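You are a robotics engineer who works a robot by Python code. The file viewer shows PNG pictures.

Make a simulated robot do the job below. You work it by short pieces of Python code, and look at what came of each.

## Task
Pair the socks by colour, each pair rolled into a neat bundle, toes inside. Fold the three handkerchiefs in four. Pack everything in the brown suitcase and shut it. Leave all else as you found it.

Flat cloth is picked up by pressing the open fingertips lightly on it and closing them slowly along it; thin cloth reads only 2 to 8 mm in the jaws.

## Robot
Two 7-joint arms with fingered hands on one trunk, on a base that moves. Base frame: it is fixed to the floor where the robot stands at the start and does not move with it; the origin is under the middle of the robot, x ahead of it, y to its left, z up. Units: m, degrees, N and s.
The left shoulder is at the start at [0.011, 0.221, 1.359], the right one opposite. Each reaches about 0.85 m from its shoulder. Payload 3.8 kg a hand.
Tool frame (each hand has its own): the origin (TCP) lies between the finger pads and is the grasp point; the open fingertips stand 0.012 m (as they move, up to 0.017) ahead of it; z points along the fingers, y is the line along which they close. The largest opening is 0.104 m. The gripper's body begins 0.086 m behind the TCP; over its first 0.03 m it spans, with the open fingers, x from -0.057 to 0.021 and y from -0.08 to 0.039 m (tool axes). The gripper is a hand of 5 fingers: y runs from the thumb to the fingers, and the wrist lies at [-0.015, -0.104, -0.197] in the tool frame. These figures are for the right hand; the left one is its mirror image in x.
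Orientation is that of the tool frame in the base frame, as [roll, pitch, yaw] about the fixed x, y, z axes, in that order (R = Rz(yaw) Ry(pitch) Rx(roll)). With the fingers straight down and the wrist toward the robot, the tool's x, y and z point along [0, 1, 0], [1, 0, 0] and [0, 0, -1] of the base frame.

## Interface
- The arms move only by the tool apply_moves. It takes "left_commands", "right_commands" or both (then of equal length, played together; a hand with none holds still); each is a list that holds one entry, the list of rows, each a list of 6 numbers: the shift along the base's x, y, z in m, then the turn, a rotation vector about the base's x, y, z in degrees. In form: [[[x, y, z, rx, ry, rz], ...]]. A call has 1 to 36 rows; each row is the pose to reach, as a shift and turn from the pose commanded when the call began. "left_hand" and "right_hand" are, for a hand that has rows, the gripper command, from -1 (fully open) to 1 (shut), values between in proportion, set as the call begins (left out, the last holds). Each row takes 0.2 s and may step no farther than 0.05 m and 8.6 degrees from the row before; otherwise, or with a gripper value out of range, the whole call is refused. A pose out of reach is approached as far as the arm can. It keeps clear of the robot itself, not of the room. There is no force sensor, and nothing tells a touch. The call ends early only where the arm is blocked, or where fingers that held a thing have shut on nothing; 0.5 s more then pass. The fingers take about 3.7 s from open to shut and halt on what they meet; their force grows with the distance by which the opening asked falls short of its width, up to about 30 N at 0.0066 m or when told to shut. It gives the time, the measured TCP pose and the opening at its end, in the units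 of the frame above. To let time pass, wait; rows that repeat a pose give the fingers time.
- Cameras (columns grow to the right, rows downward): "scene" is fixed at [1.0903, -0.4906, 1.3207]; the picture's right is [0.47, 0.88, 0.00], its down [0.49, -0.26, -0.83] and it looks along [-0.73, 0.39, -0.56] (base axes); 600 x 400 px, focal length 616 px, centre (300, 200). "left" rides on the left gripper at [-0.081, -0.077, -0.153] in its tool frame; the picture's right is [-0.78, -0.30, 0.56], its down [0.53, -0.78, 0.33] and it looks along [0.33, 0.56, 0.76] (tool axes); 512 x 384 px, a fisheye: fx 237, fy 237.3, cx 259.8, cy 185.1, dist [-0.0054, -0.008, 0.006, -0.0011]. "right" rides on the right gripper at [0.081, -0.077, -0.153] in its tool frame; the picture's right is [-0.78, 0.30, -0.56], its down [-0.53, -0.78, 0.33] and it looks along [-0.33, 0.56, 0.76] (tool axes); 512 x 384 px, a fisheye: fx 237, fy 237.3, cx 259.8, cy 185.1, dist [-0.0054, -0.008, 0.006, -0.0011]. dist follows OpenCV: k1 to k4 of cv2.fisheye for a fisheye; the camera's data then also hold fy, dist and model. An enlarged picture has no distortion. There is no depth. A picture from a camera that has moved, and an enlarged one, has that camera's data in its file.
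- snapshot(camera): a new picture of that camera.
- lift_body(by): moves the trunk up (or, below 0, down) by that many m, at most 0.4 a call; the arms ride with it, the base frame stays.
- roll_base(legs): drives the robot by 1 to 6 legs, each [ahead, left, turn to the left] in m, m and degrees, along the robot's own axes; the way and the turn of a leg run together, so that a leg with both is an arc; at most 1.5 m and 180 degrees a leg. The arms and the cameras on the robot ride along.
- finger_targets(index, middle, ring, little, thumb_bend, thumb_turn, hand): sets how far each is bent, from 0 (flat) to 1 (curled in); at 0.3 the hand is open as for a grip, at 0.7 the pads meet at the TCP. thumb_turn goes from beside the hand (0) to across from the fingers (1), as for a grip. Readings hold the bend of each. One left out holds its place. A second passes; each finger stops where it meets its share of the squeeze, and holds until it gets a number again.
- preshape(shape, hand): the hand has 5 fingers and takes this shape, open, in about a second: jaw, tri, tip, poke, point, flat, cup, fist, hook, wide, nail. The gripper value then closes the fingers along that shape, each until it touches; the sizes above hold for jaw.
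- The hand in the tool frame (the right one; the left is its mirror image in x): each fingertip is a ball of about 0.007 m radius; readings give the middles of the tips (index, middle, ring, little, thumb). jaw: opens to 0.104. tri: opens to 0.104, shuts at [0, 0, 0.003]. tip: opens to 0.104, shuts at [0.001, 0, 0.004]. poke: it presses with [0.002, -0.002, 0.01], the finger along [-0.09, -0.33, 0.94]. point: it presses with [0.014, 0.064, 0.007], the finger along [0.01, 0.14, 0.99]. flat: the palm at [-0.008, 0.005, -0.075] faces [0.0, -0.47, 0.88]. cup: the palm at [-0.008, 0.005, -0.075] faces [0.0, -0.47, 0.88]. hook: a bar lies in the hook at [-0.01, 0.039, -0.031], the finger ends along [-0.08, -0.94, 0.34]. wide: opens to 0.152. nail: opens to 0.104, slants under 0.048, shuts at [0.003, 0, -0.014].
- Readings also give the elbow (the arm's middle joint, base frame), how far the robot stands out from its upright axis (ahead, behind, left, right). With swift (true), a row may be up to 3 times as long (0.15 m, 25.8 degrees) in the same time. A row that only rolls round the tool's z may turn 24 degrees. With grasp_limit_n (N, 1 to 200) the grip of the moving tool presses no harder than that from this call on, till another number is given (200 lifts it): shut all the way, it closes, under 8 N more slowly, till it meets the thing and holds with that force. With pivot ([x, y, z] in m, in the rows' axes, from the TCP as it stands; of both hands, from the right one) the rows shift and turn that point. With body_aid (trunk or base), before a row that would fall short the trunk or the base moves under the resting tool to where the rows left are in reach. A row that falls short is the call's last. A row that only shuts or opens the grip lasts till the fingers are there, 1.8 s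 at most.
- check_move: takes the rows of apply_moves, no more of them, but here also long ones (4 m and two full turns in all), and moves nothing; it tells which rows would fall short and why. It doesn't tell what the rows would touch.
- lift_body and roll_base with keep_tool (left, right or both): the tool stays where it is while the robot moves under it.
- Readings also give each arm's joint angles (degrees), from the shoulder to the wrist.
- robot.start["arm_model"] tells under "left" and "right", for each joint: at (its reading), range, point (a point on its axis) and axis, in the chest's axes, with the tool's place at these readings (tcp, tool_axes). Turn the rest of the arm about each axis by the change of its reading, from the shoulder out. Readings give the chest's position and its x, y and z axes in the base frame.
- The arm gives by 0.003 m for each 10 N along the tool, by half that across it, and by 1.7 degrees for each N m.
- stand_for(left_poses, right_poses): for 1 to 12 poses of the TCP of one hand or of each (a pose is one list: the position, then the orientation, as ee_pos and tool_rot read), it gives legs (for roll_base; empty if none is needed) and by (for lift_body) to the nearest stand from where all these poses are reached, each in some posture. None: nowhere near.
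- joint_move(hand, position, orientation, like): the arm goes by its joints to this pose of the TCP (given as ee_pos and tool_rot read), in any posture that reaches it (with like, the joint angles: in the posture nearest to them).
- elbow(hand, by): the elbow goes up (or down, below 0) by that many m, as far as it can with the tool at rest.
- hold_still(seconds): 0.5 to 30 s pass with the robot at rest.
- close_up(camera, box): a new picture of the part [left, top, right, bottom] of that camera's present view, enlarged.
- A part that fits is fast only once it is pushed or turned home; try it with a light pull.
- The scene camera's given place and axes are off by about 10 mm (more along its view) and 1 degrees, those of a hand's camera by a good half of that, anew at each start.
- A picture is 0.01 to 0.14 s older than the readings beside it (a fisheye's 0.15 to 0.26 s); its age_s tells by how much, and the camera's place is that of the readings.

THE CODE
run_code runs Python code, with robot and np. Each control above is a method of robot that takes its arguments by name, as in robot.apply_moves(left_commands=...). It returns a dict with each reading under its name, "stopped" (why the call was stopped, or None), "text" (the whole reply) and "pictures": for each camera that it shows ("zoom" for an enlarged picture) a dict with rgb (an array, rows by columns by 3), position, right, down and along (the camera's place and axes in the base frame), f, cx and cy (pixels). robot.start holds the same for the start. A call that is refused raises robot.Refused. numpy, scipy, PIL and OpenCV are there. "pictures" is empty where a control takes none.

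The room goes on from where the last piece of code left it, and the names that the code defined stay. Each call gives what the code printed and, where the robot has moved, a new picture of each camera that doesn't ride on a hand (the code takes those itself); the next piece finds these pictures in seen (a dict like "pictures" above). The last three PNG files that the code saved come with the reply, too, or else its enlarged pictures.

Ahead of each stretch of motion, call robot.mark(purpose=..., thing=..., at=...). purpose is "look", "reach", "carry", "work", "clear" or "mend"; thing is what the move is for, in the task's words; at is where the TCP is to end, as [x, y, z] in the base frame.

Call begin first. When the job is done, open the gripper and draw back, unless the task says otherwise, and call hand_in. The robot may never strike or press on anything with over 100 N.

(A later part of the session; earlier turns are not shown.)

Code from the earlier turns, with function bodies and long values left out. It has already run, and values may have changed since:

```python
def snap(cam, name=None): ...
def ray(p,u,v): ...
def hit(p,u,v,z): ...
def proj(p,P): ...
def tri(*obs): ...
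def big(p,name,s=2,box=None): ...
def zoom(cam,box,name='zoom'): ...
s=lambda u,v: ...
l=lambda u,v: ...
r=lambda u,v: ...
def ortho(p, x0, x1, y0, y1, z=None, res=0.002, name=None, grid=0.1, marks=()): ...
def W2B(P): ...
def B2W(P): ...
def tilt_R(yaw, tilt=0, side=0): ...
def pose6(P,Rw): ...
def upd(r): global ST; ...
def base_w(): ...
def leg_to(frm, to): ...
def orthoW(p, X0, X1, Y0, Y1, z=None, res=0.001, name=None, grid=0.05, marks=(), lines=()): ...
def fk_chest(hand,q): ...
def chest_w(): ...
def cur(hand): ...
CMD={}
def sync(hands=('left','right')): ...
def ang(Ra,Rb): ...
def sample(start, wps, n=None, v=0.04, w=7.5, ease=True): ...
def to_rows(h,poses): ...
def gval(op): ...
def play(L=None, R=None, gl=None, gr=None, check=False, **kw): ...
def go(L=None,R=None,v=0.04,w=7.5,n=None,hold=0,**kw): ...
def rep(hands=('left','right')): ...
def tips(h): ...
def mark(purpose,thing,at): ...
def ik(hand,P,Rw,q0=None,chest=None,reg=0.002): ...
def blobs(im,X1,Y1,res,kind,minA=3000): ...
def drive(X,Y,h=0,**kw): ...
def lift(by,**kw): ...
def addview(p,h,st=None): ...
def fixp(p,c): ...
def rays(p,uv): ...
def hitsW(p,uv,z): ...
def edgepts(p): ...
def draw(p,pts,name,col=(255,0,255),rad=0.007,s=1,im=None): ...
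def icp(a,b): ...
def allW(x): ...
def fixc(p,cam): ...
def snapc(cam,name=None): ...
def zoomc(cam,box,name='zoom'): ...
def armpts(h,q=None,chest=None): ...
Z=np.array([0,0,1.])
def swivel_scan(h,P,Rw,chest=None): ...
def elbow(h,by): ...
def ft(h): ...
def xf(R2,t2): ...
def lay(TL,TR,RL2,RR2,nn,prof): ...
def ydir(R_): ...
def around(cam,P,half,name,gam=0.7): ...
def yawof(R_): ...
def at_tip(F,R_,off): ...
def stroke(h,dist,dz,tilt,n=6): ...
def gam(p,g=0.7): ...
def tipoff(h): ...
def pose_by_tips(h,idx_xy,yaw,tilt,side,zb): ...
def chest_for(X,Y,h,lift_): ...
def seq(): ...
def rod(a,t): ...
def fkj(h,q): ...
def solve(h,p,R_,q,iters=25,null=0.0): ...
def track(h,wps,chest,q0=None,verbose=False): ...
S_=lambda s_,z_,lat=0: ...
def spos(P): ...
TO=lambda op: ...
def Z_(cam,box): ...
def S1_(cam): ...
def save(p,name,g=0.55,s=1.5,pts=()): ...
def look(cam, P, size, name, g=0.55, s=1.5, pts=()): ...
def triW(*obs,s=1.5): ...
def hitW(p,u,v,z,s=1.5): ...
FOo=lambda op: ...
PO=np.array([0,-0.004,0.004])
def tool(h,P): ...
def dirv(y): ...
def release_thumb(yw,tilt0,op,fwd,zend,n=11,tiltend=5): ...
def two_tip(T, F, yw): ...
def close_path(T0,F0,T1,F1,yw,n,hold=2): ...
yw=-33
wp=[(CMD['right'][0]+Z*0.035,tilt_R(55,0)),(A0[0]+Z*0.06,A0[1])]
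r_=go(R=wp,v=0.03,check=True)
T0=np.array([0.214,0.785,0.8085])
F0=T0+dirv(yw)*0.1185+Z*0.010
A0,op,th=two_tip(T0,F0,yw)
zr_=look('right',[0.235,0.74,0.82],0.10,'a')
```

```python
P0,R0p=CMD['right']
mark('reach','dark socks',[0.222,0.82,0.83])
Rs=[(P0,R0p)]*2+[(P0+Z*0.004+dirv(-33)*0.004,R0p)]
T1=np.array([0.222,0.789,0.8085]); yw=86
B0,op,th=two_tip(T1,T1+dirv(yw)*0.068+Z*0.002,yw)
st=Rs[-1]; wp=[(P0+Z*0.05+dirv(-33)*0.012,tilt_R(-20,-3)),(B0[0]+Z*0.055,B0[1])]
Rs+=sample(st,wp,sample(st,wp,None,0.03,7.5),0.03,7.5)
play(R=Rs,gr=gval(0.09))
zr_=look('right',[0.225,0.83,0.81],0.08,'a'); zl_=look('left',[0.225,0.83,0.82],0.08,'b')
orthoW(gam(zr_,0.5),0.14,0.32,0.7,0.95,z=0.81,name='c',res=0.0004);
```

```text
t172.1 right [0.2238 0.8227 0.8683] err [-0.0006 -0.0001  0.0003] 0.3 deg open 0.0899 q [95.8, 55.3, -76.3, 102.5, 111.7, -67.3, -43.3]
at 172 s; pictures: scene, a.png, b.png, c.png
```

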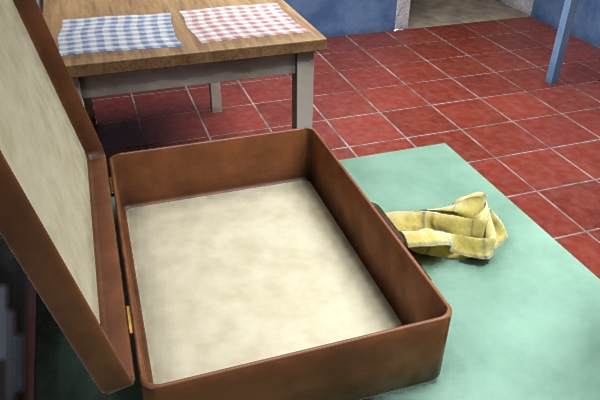

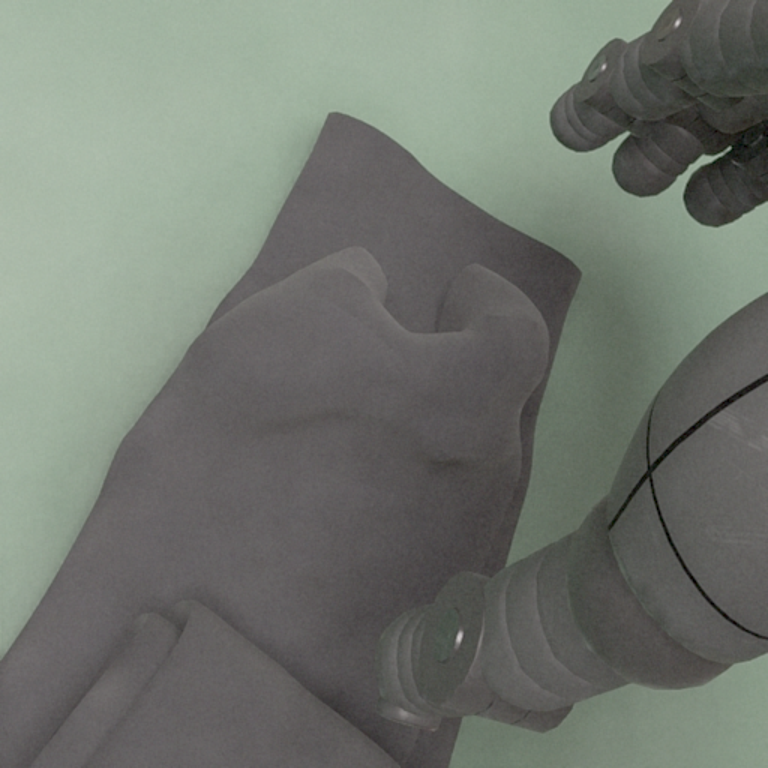

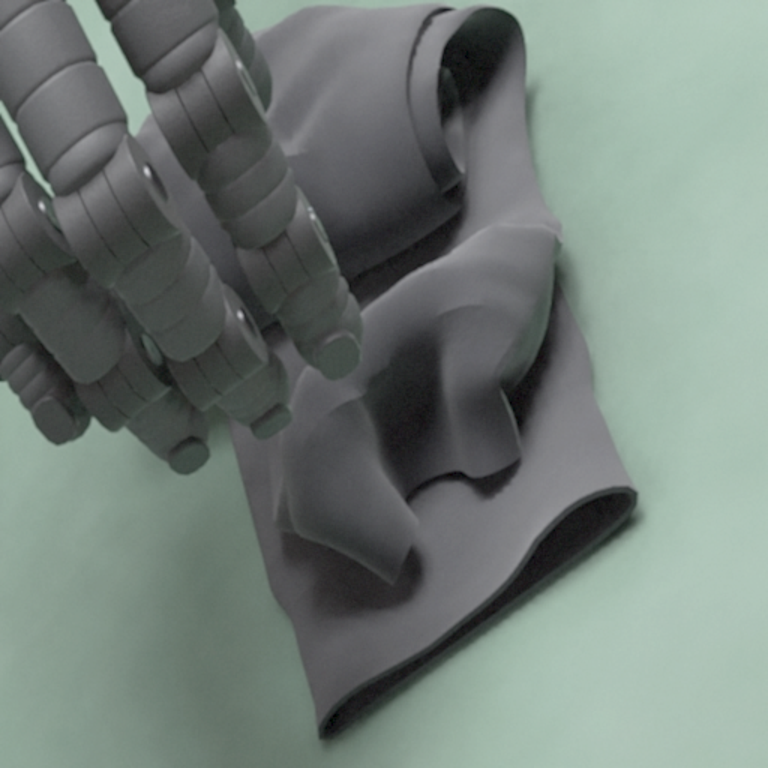

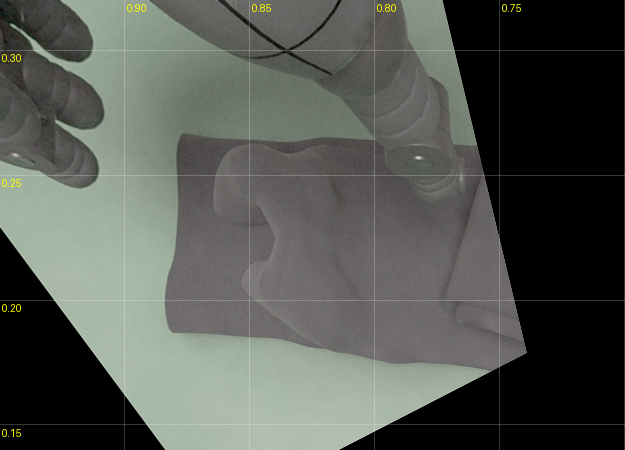

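```python
T1=np.array([0.218,0.783,0.809]); yw=86
B0,op,th=two_tip(T1,T1+dirv(yw)*0.060+Z*0.005,yw); print(op)
go(R=[(B0[0]+Z*0.045,B0[1])],n=7,gr=gval(op))
go(R=[B0],v=0.015); print(tips('right').round(4))
mark('work','dark socks',B0[0])
zl0=look('left',[0.225,0.83,0.82],0.08,'c')
upd(robot.finger_targets(index=0.22,middle=0.22,ring=0.22,little=0.25,hand='right')); rep(['right']); print(tips('right').round(4))
zr_=look('right',[0.225,0.83,0.81],0.08,'a'); zl_=look('left',[0.225,0.83,0.82],0.08,'b')
```

```text
0.045207972893961515
t173.8 right [0.2195 0.8123 0.8595] err [-0.0006 -0.0003 -0.0005] 0.3 deg open 0.0447 q [92.9, 58.4, -75.1, 103.5, 114.2, -65.4, -46.9]
t175.1 right [0.2201 0.8126 0.8154] err [0.0001 0.     0.0004] 0.2 deg open 0.0447 q [88.1, 58.1, -76.3, 102.8, 111.8, -61.5, -49.9]
[[0.2161 0.8423 0.8136]
 [0.2316 0.8405 0.8137]
 [0.2496 0.8403 0.8183]
 [0.2652 0.8401 0.8295]
 [0.2178 0.7822 0.8101]]
t176.6 right [0.2194 0.8128 0.8151] err [-0.0007  0.0002  0.0001] 0.2 deg open 0.0832 q [88.1, 58.1, -76.3, 103.0, 111.7, -61.5, -49.7]
[[0.2172 0.881  0.8215]
 [0.2353 0.8847 0.8193]
 [0.2531 0.8808 0.8244]
 [0.267  0.8671 0.8405]
 [0.2174 0.7833 0.8087]]
at 177 s; pictures: scene, c.png, a.png, b.png
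```

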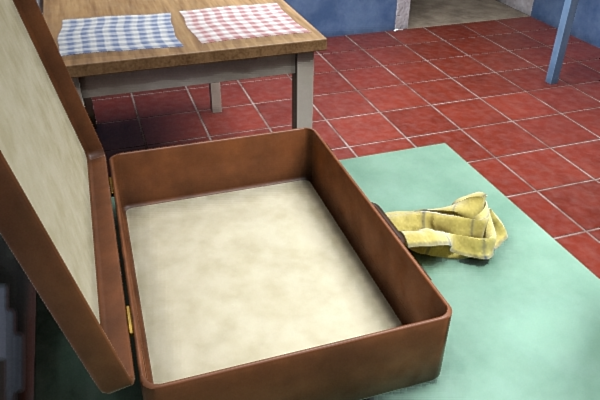

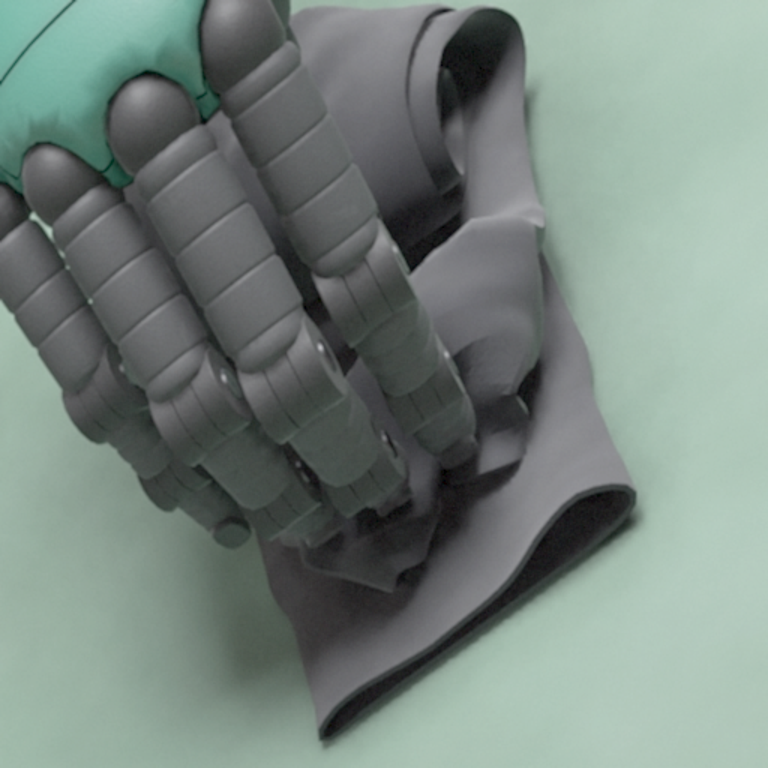

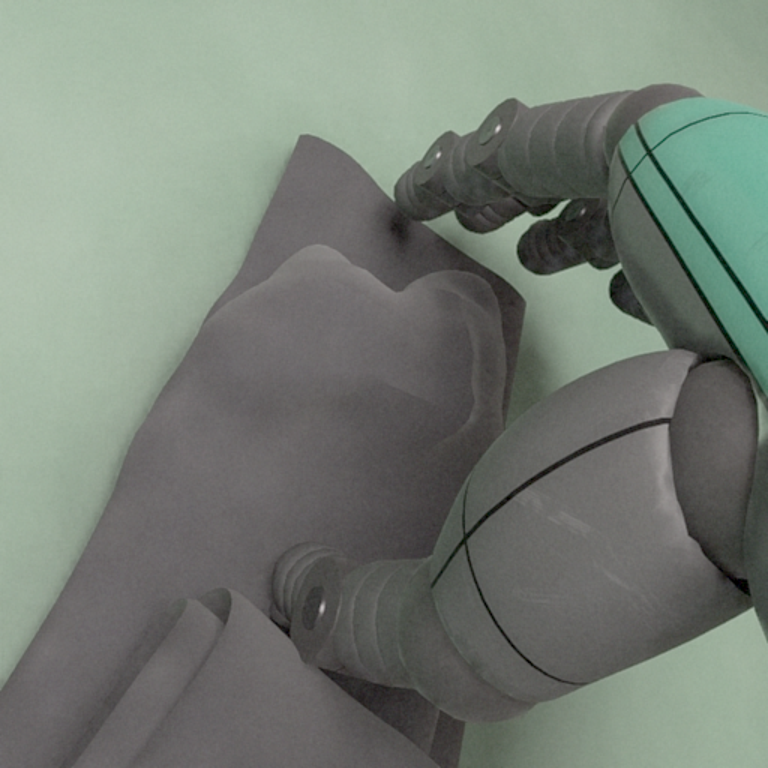

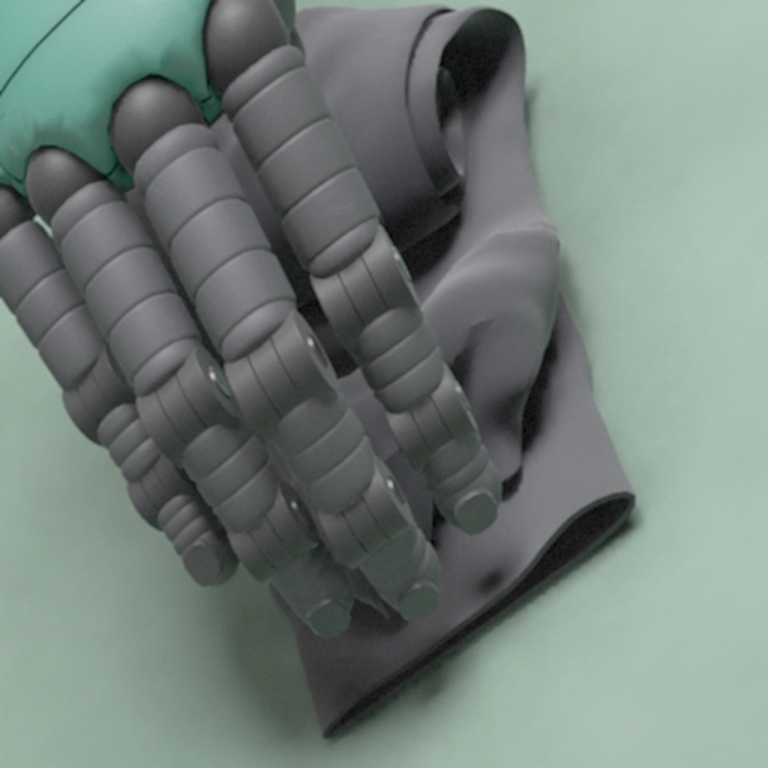

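```python
mark('reach','dark socks',[0.205,0.69,0.83])
P0,R0p=CMD['right']
wp=[(P0+Z*0.045,tilt_R(82,-8)),(np.array([0.205,0.705,0.885]),tilt_R(62,-22))]
go(R=wp,v=0.03,gr=gval(0.06))
zr_=look('right',[0.22,0.73,0.815],0.09,'a'); zl_=look('left',[0.22,0.76,0.82],0.11,'b')
orthoW(gam(zr_,0.5),0.12,0.32,0.62,0.9,z=0.815,name='c',res=0.0004);
```

```text
t178.4 right [0.2046 0.7045 0.8854] err [-0.0004 -0.0005  0.0004] 0.3 deg open 0.0615 q [81.6, 89.2, -69.1, 115.7, 134.0, -43.8, -56.6]
at 178 s; pictures: scene, a.png, b.png, c.png
```

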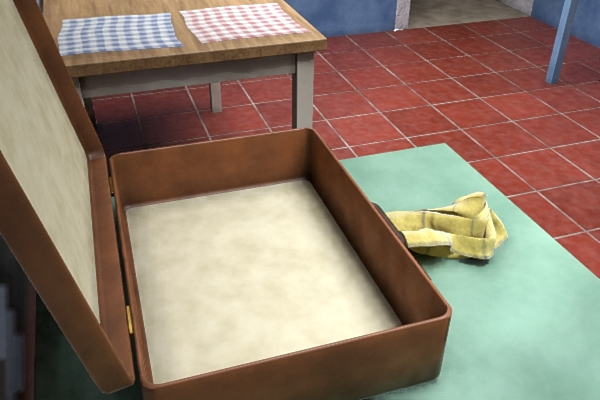

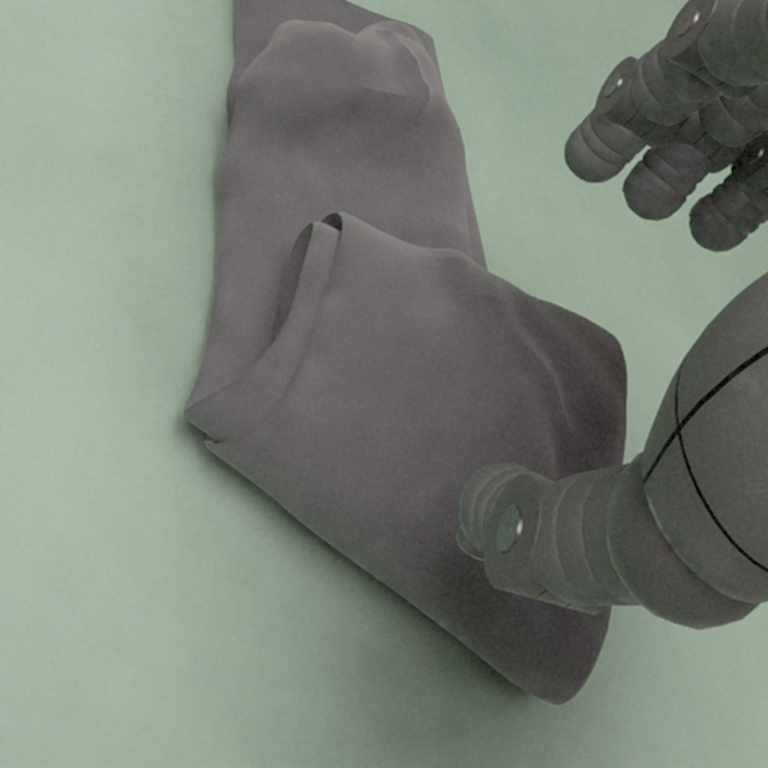

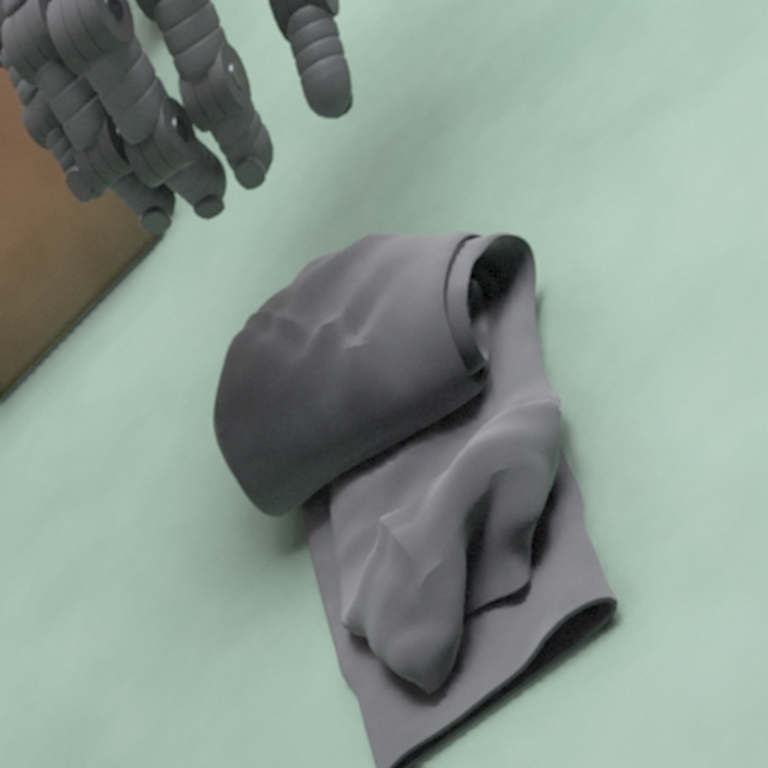

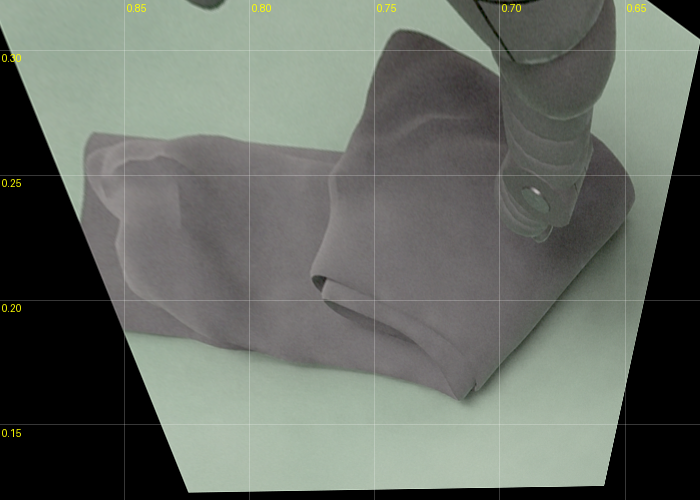

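```python
yw=68
T0=np.array([0.198,0.660,0.8075]); F0=T0+dirv(yw)*0.068+Z*0.036
A0,op,th=two_tip(T0,F0,yw); print(op,th)
go(R=[(A0[0]+Z*0.025-dirv(yw)*0.003,A0[1]),A0],v=0.02,gr=gval(op)); print(tips('right').round(4))
mark('work','dark socks',[0.218,0.705,0.82])
Rs=close_path(T0,F0,T0+dirv(yw)*0.043,T0+dirv(yw)*0.064+Z*0.016,yw,10)
play(R=Rs,gr=1,grasp_limit_n=10); ft('right')
zr_=look('right',[0.22,0.72,0.82],0.08,'a'); zl_=look('left',[0.22,0.73,0.82],0.09,'b')
```

```text
0.06194153624668543 -27.89727103094764
t180.0 right [0.2096 0.6895 0.8292] err [-0.0005 -0.0005  0.0006] 0.1 deg open 0.0618 q [74.4, 85.8, -72.8, 105.7, 151.1, -46.6, -83.2]
[[0.2175 0.7242 0.8434]
 [0.2329 0.7184 0.8432]
 [0.2479 0.7117 0.8476]
 [0.2608 0.7011 0.8593]
 [0.1981 0.6586 0.8086]]
t183.0 right [0.2167 0.7071 0.8208] err [-0.0005 -0.0005  0.0025] 0.1 deg open 0.0 q [57.4, 82.8, -60.3, 103.1, 164.1, -45.6, -97.4]
right tips [[0.0065, 0.0074, 0.0052], [-0.0114, 0.0059, 0.0049], [-0.028, -0.0001, -0.0002], [-0.0431, 0.0008, -0.0115], [-0.0014, -0.0143, 0.0038]] [0.67, 0.69, 0.72, 0.72, 0.69, 1.0] z [0.8212 0.8205 0.8209 0.8304 0.8091]
at 183 s; pictures: scene, a.png, b.png
```

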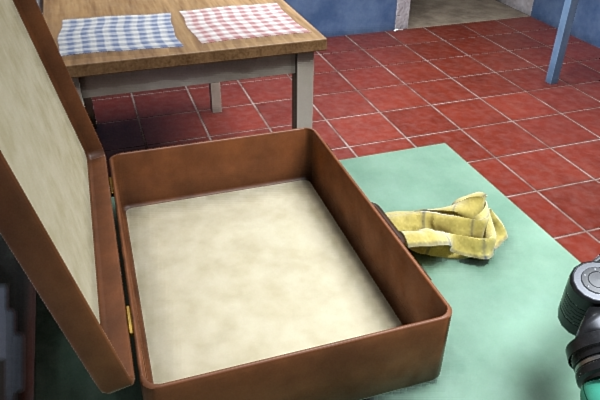

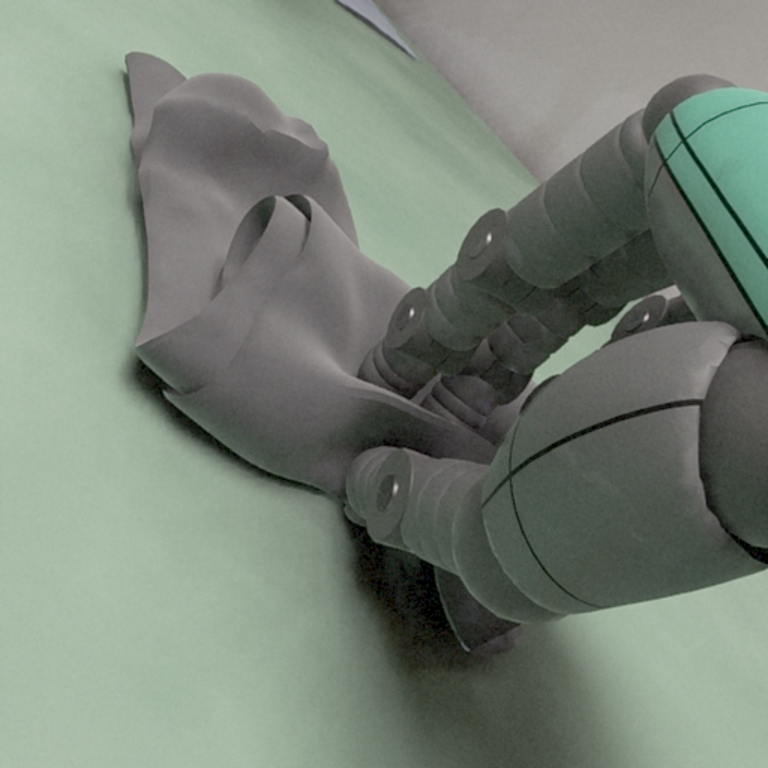

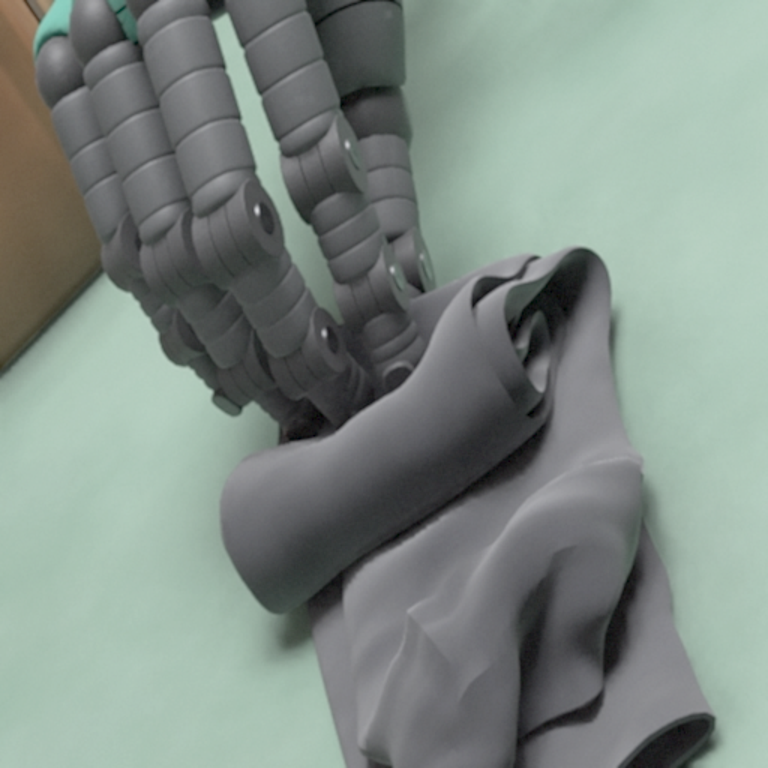

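```python
Pm,Rm=cur('right'); print(Pm+Rm@PO)
wp=[at_tip(p_,tilt_R(yw_,t),PO) for p_,yw_,t in (([0.218,0.714,0.838],70,-10),([0.221,0.731,0.858],74,22),([0.223,0.758,0.862],80,54))]
r_=go(R=wp,v=0.015,check=True)
if 'fall short' not in r_['text']:
    go(R=wp,v=0.015)
    zr_=look('right',[0.22,0.76,0.83],0.09,'a'); zl_=look('left',[0.22,0.77,0.83],0.09,'b')
    orthoW(gam(zr_,0.5),0.12,0.32,0.65,0.92,z=0.805,name='c',res=0.0004);
```

```text
[0.2164 0.7064 0.8152]
every row is in reach
right fingertips at the last pose, as now bent (base frame): [[1.065, -0.13, 0.853], [1.059, -0.147, 0.854], [1.054, -0.162, 0.862], [1.059, -0.18, 0.868], [1.052, -0.133, 0.87]]
t187.2 right [0.2237 0.7634 0.8608] err [-0.0003 -0.0001 -0.0003] 0.2 deg open 0.0 q [105.8, 31.6, -88.0, 90.6, 84.1, -107.8, -21.9]
at 188 s; pictures: scene, a.png, b.png, c.png
```

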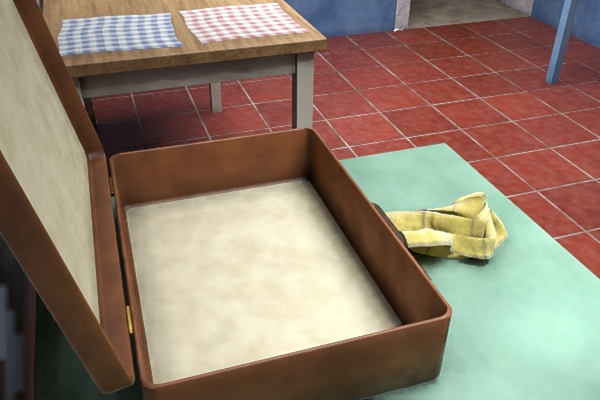

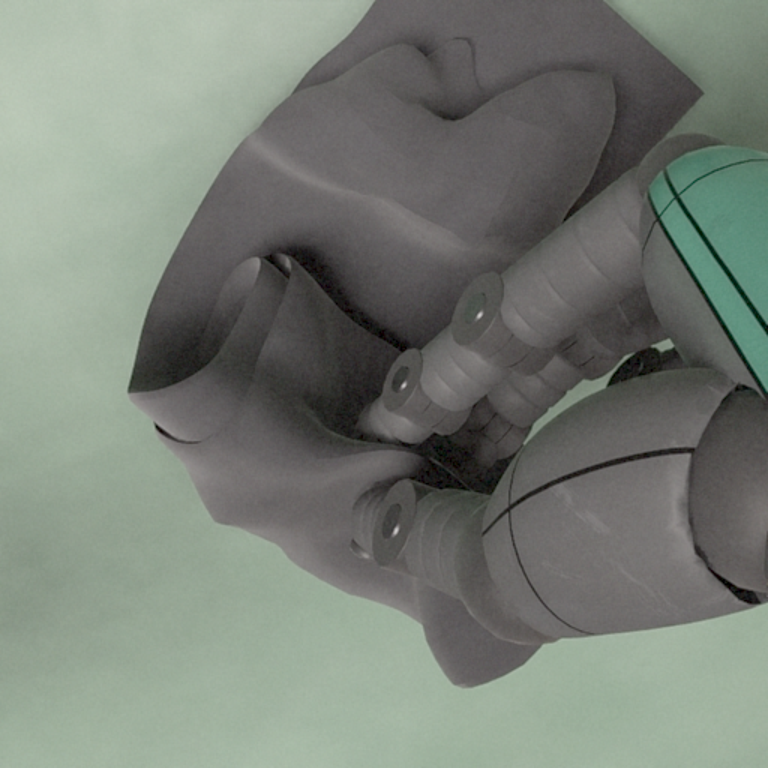

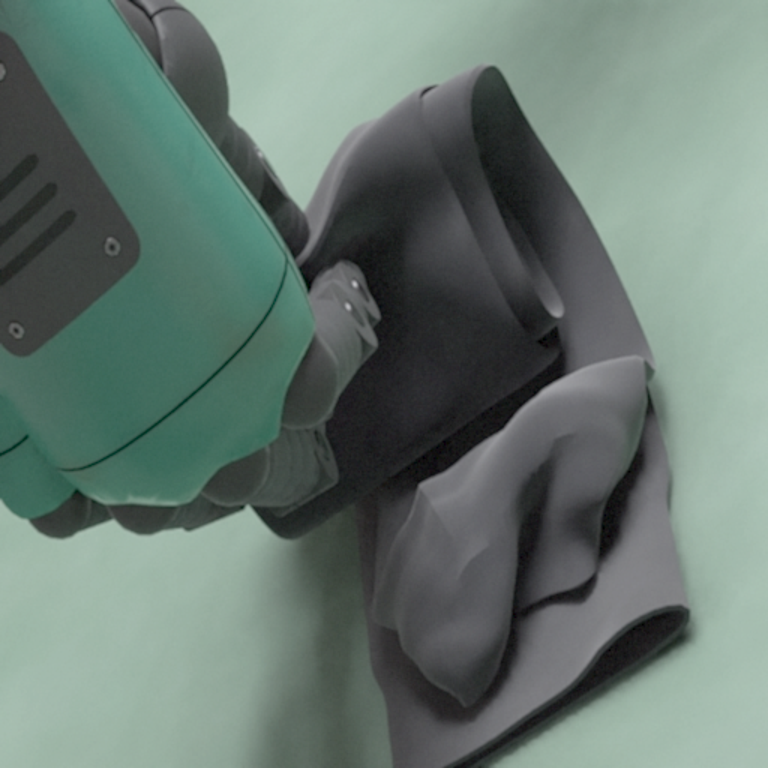

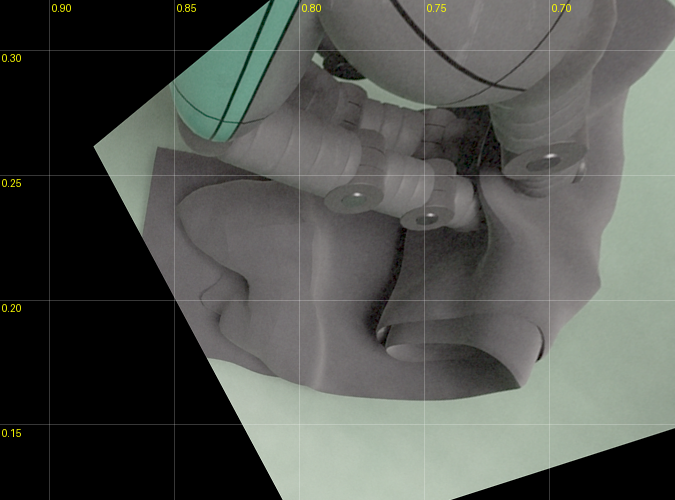

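```python
wp=[at_tip(p_,tilt_R(yw_,t),PO) for p_,yw_,t in (([0.217,0.778,0.856],83,57),([0.211,0.797,0.849],86,57),([0.209,0.808,0.843],87,56))]
go(R=wp,v=0.012)
zl0=look('left',[0.21,0.79,0.83],0.09,'c')
mark('clear','dark socks',[0.21,0.85,0.85])
play(R=release_thumb(87,56,0.06,0.008,0.848),gr=gval(0.06),grasp_limit_n=200); ft('right')
zr_=look('right',[0.21,0.79,0.82],0.09,'a'); zl_=look('left',[0.21,0.80,0.82],0.09,'b')
```

```text
t192.8 right [0.2084 0.8135 0.842 ] err [-0.0008 -0.      0.0001] 0.3 deg open 0.0 q [109.7, 23.8, -96.6, 91.2, 87.7, -103.0, -20.4]
t195.5 right [0.2097 0.8497 0.8482] err [-0.0005  0.0008  0.0005] 0.3 deg open 0.0612 q [95.5, 49.9, -77.3, 104.9, 103.1, -69.7, -34.7]
right tips [[0.0057, 0.0365, 0.0036], [-0.0106, 0.037, 0.0038], [-0.0279, 0.0379, -0.0009], [-0.0432, 0.0398, -0.0116], [0.0003, -0.0381, 0.0032]] [0.47, 0.47, 0.47, 0.46, 0.46, 1.0] z [0.8416 0.8413 0.8459 0.8564 0.8482]
at 196 s; pictures: scene, c.png, a.png, b.png
```

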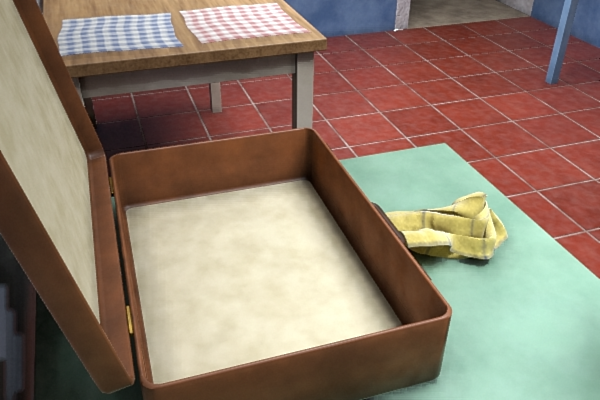

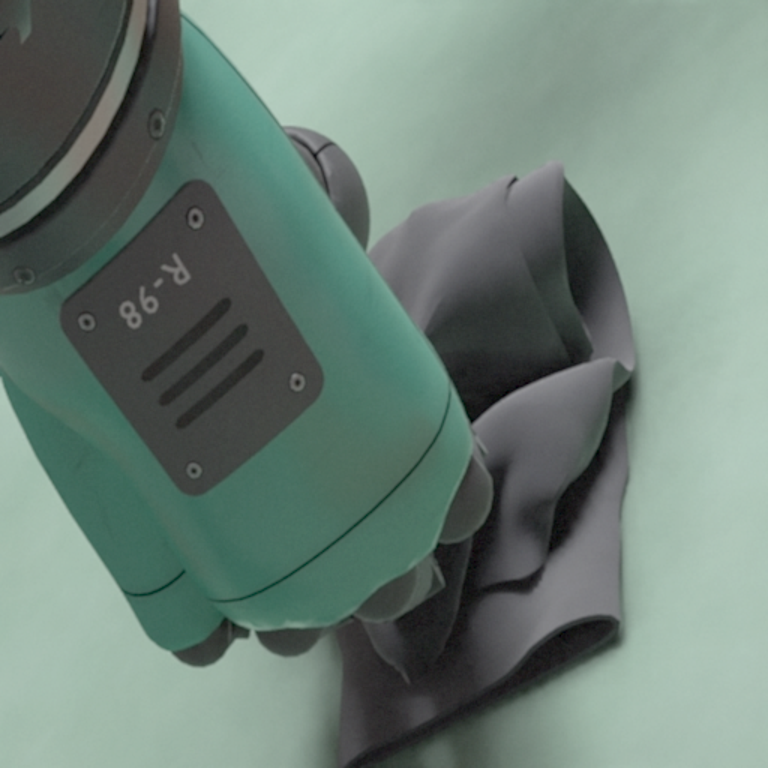

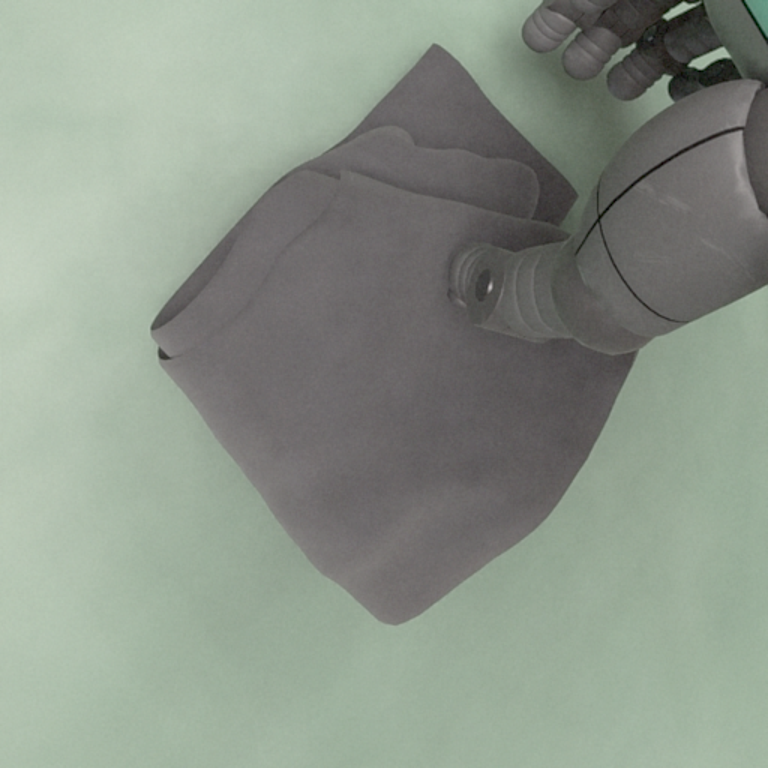

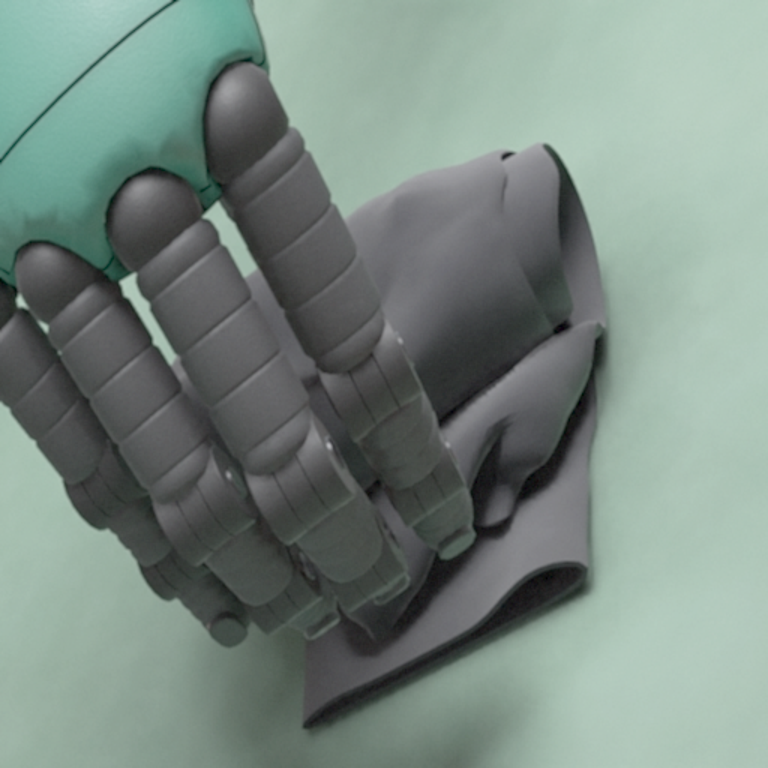

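```python
mark('reach','dark socks',[0.21,0.75,0.83])
P0,R0p=CMD['right']
wp=[(P0+Z*0.025-dirv(87)*0.02,tilt_R(87,-3)),(np.array([0.21,0.765,0.895]),tilt_R(84,-18))]
go(R=wp,v=0.03)
zr2=look('right',[0.21,0.79,0.815],0.09,'a'); zl_=look('left',[0.21,0.80,0.82],0.09,'b')
orthoW(gam(zr_,0.5),0.12,0.32,0.68,0.92,z=0.82,name='c',res=0.0004);
```

```text
t197.3 right [0.2099 0.7653 0.8955] err [-0.0001  0.0003  0.0005] 0.5 deg open 0.0612 q [84.8, 70.6, -65.7, 105.0, 130.1, -63.1, -59.9]
at 197 s; pictures: scene, a.png, b.png, c.png
```

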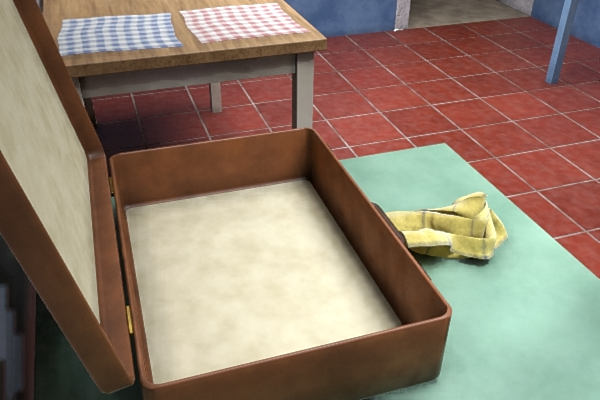

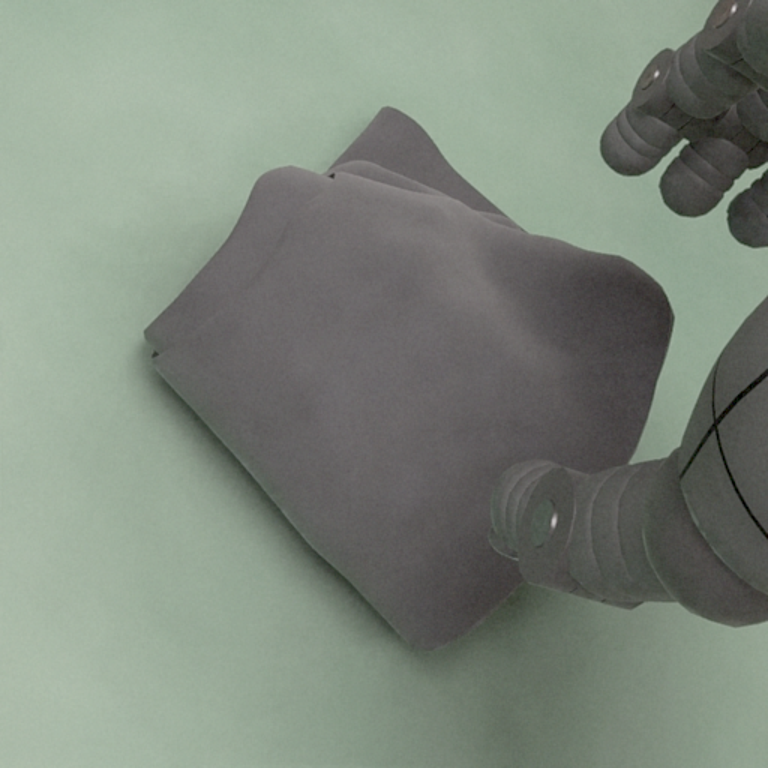

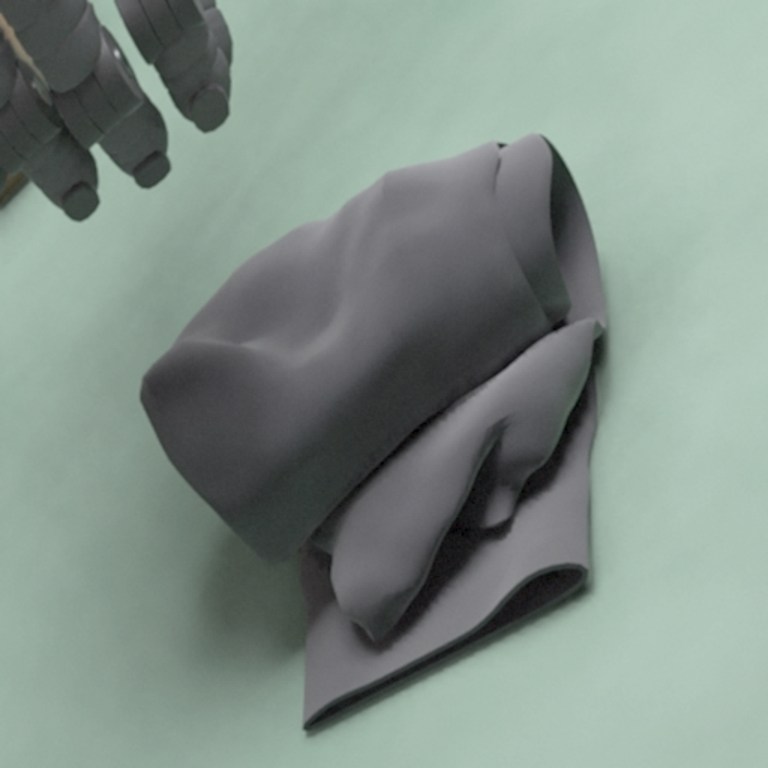

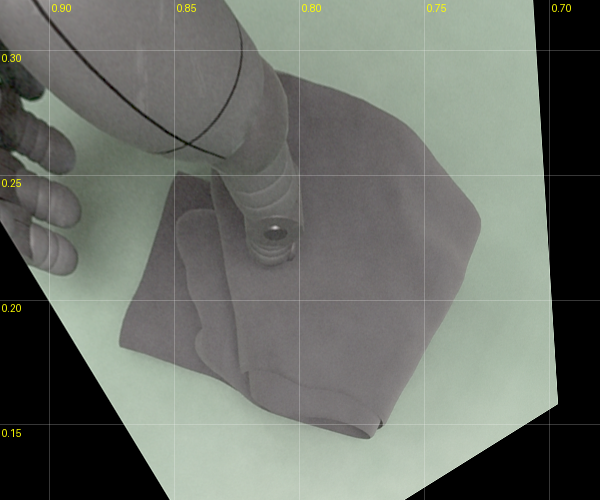

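```python
for nm,a_,b_ in [('rear inner',(148,338),(545,137)),('front outer',(672,315),(143,392)),('front inner',(285,168),(565,300))]:
    X,e=triW((zr2,*a_),(zl_,*b_)); print(nm,X,e)
yw=74; Fs=np.array([0.190,0.768,0.838]); Rs_=tilt_R(yw,14)
mark('work','dark socks',Fs+dirv(78)*0.08)
wp=[at_tip(Fs+Z*0.03-dirv(yw)*0.005,Rs_,FOo(0.06)),at_tip(Fs,Rs_,FOo(0.06))]
go(R=wp,v=0.02)
zl0=look('left',[0.21,0.80,0.82],0.09,'c')
go(R=[at_tip(Fs+dirv(80)*0.045+Z*0.002,Rs_,FOo(0.06))],v=0.012)
zr_=look('right',[0.21,0.80,0.82],0.09,'a'); zl_=look('left',[0.21,0.80,0.82],0.09,'b')
```

```text
rear inner [0.146  0.7648 0.8246] [0.0003 0.0003]
front outer [0.2557 0.8011 0.8635] [0.0019 0.0019]
front inner [0.1616 0.8241 0.8231] [0.0005 0.0005]
t199.1 right [0.1794 0.7343 0.8505] err [-0.001  -0.0001 -0.0003] 0.1 deg open 0.0612 q [95.1, 67.4, -75.0, 114.9, 99.3, -76.1, -27.6]
t200.5 right [0.1873 0.7788 0.8534] err [-0.0009  0.0001  0.0006] 0.1 deg open 0.0612 q [95.6, 59.8, -75.0, 113.5, 96.4, -76.4, -21.2]
at 201 s; pictures: scene, c.png, a.png, b.png
```

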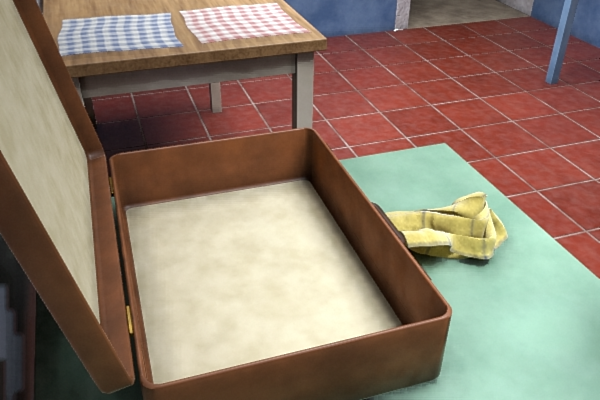

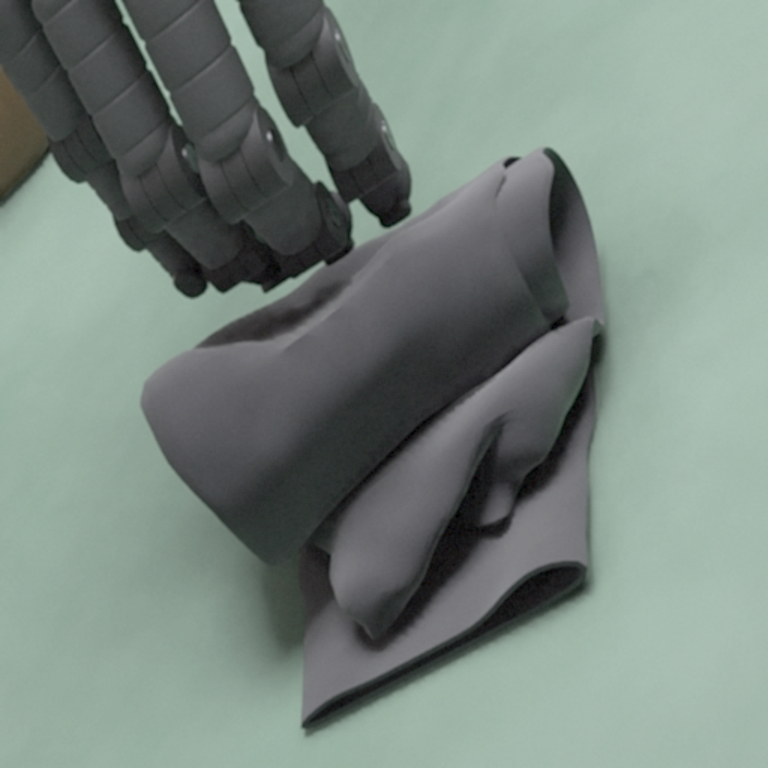

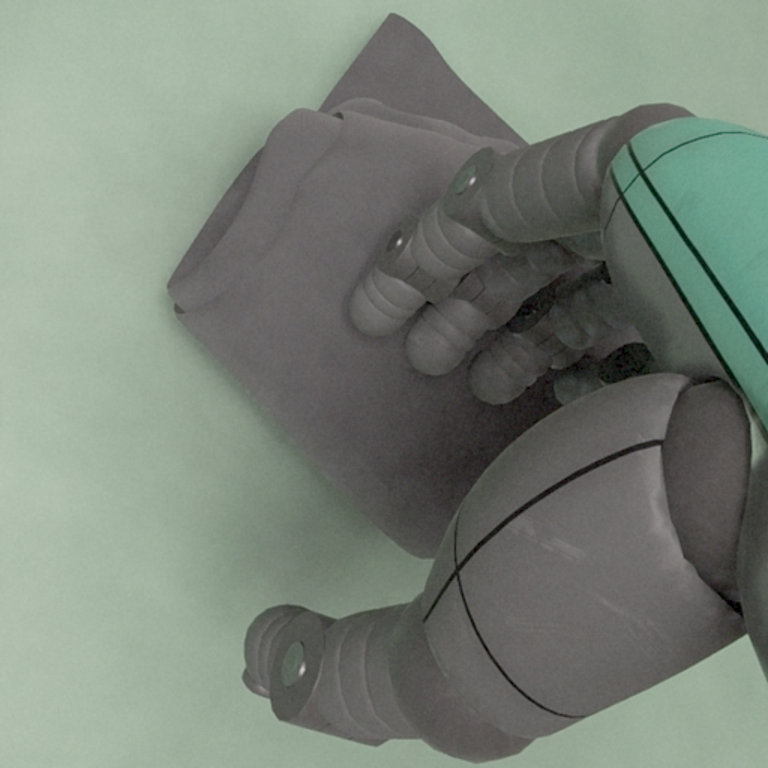

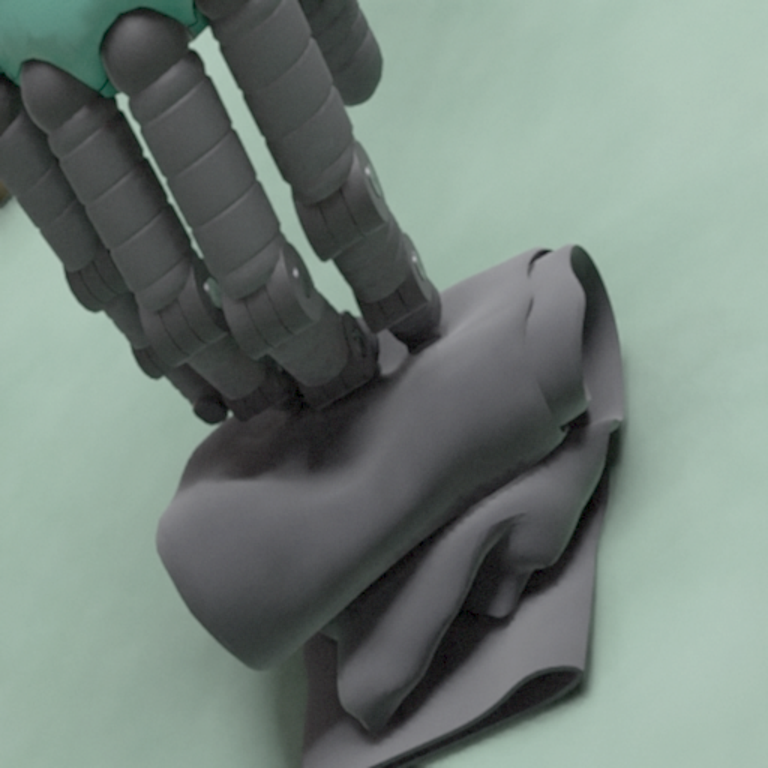

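```python
for nm,a_,b_ in [('rear inner',(170,292),(572,247)),('front inner',(298,110),(585,400)),('cuff inner',(392,14),(582,670))]:
    X,e=triW((zr_,*a_),(zl_,*b_)); print(nm,X,e)
print(hitW(zr_,425,557,0.822),hitW(zr_,290,435,0.82),hitW(zl_,160,540,0.86),hitW(zl_,258,668,0.822),hitW(zl_,420,560,0.82))
```

```text
rear inner [0.1526 0.8054 0.8208] [0.002 0.002]
front inner [0.1699 0.8589 0.8225] [0.0004 0.0004]
cuff inner [0.1987 0.9084 0.8026] [0.001 0.001]
[0.2294 0.7596 0.822 ] [0.1875 0.781  0.82  ] [0.2631 0.8538 0.86  ] [0.2631 0.8589 0.822 ] [0.2173 0.8633 0.82  ]
at 201 s; pictures: none, as the robot has not moved
```

```python
yw=73
T0=np.array([0.203,0.755,0.808]); F0=T0+dirv(yw)*0.108+Z*0.036
A0,op,th=two_tip(T0,F0,yw); print(op,th,F0)
mark('reach','dark socks',A0[0])
P0,R0p=CMD['right']
go(R=[(P0+Z*0.03,tilt_R(73,5)),(A0[0]+Z*0.05,A0[1])],v=0.02,n=7,gr=gval(op))
go(R=[A0],v=0.02); print(tips('right').round(4))
zl0=look('left',[0.22,0.82,0.825],0.09,'c')
mark('work','dark socks',[0.22,0.82,0.83])
Rs=[two_tip(T0+(dirv(yw)*0.045+Z*0.001)*t,F0+(-dirv(yw)*0.024-Z*0.006)*t,yw)[0] for t in np.linspace(0,1,12)[1:]]
play(R=Rs+[Rs[-1]],gr=gval(0.032)); ft('right')
zr_=look('right',[0.22,0.82,0.825],0.09,'a'); zl_=look('left',[0.22,0.82,0.825],0.09,'b')
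```

```text
0.09884199576606166 -18.43494882292203 [0.2346 0.8583 0.844 ]
t202.6 right [0.2182 0.8056 0.8796] err [-0.0003 -0.      0.0003] 0.2 deg open 0.096 q [83.3, 69.8, -67.4, 112.4, 119.0, -49.2, -44.2]
t203.7 right [0.218  0.806  0.8297] err [-0.0004  0.0005  0.0004] 0.2 deg open 0.096 q [77.4, 69.1, -68.8, 111.3, 118.0, -44.9, -49.4]
[[0.228  0.8591 0.8448]
 [0.2448 0.8548 0.8434]
 [0.2604 0.849  0.8467]
 [0.2721 0.8379 0.8648]
 [0.2024 0.7548 0.8098]]
t206.5 right [0.2211 0.8144 0.8264] err [-0.0002 -0.0003  0.0001] 0.2 deg open 0.0217 q [62.1, 70.4, -61.0, 108.4, 145.9, -37.7, -80.6]
right tips [[0.0066, 0.0151, 0.0041], [-0.0101, 0.016, 0.0022], [-0.0281, 0.0098, 0.0001], [-0.0432, 0.0121, -0.0118], [0.0009, -0.0184, 0.0022]] [0.64, 0.64, 0.68, 0.68, 0.6, 1.0] z [0.8321 0.8342 0.8322 0.8432 0.8137]
at 207 s; pictures: scene, c.png, a.png, b.png
```

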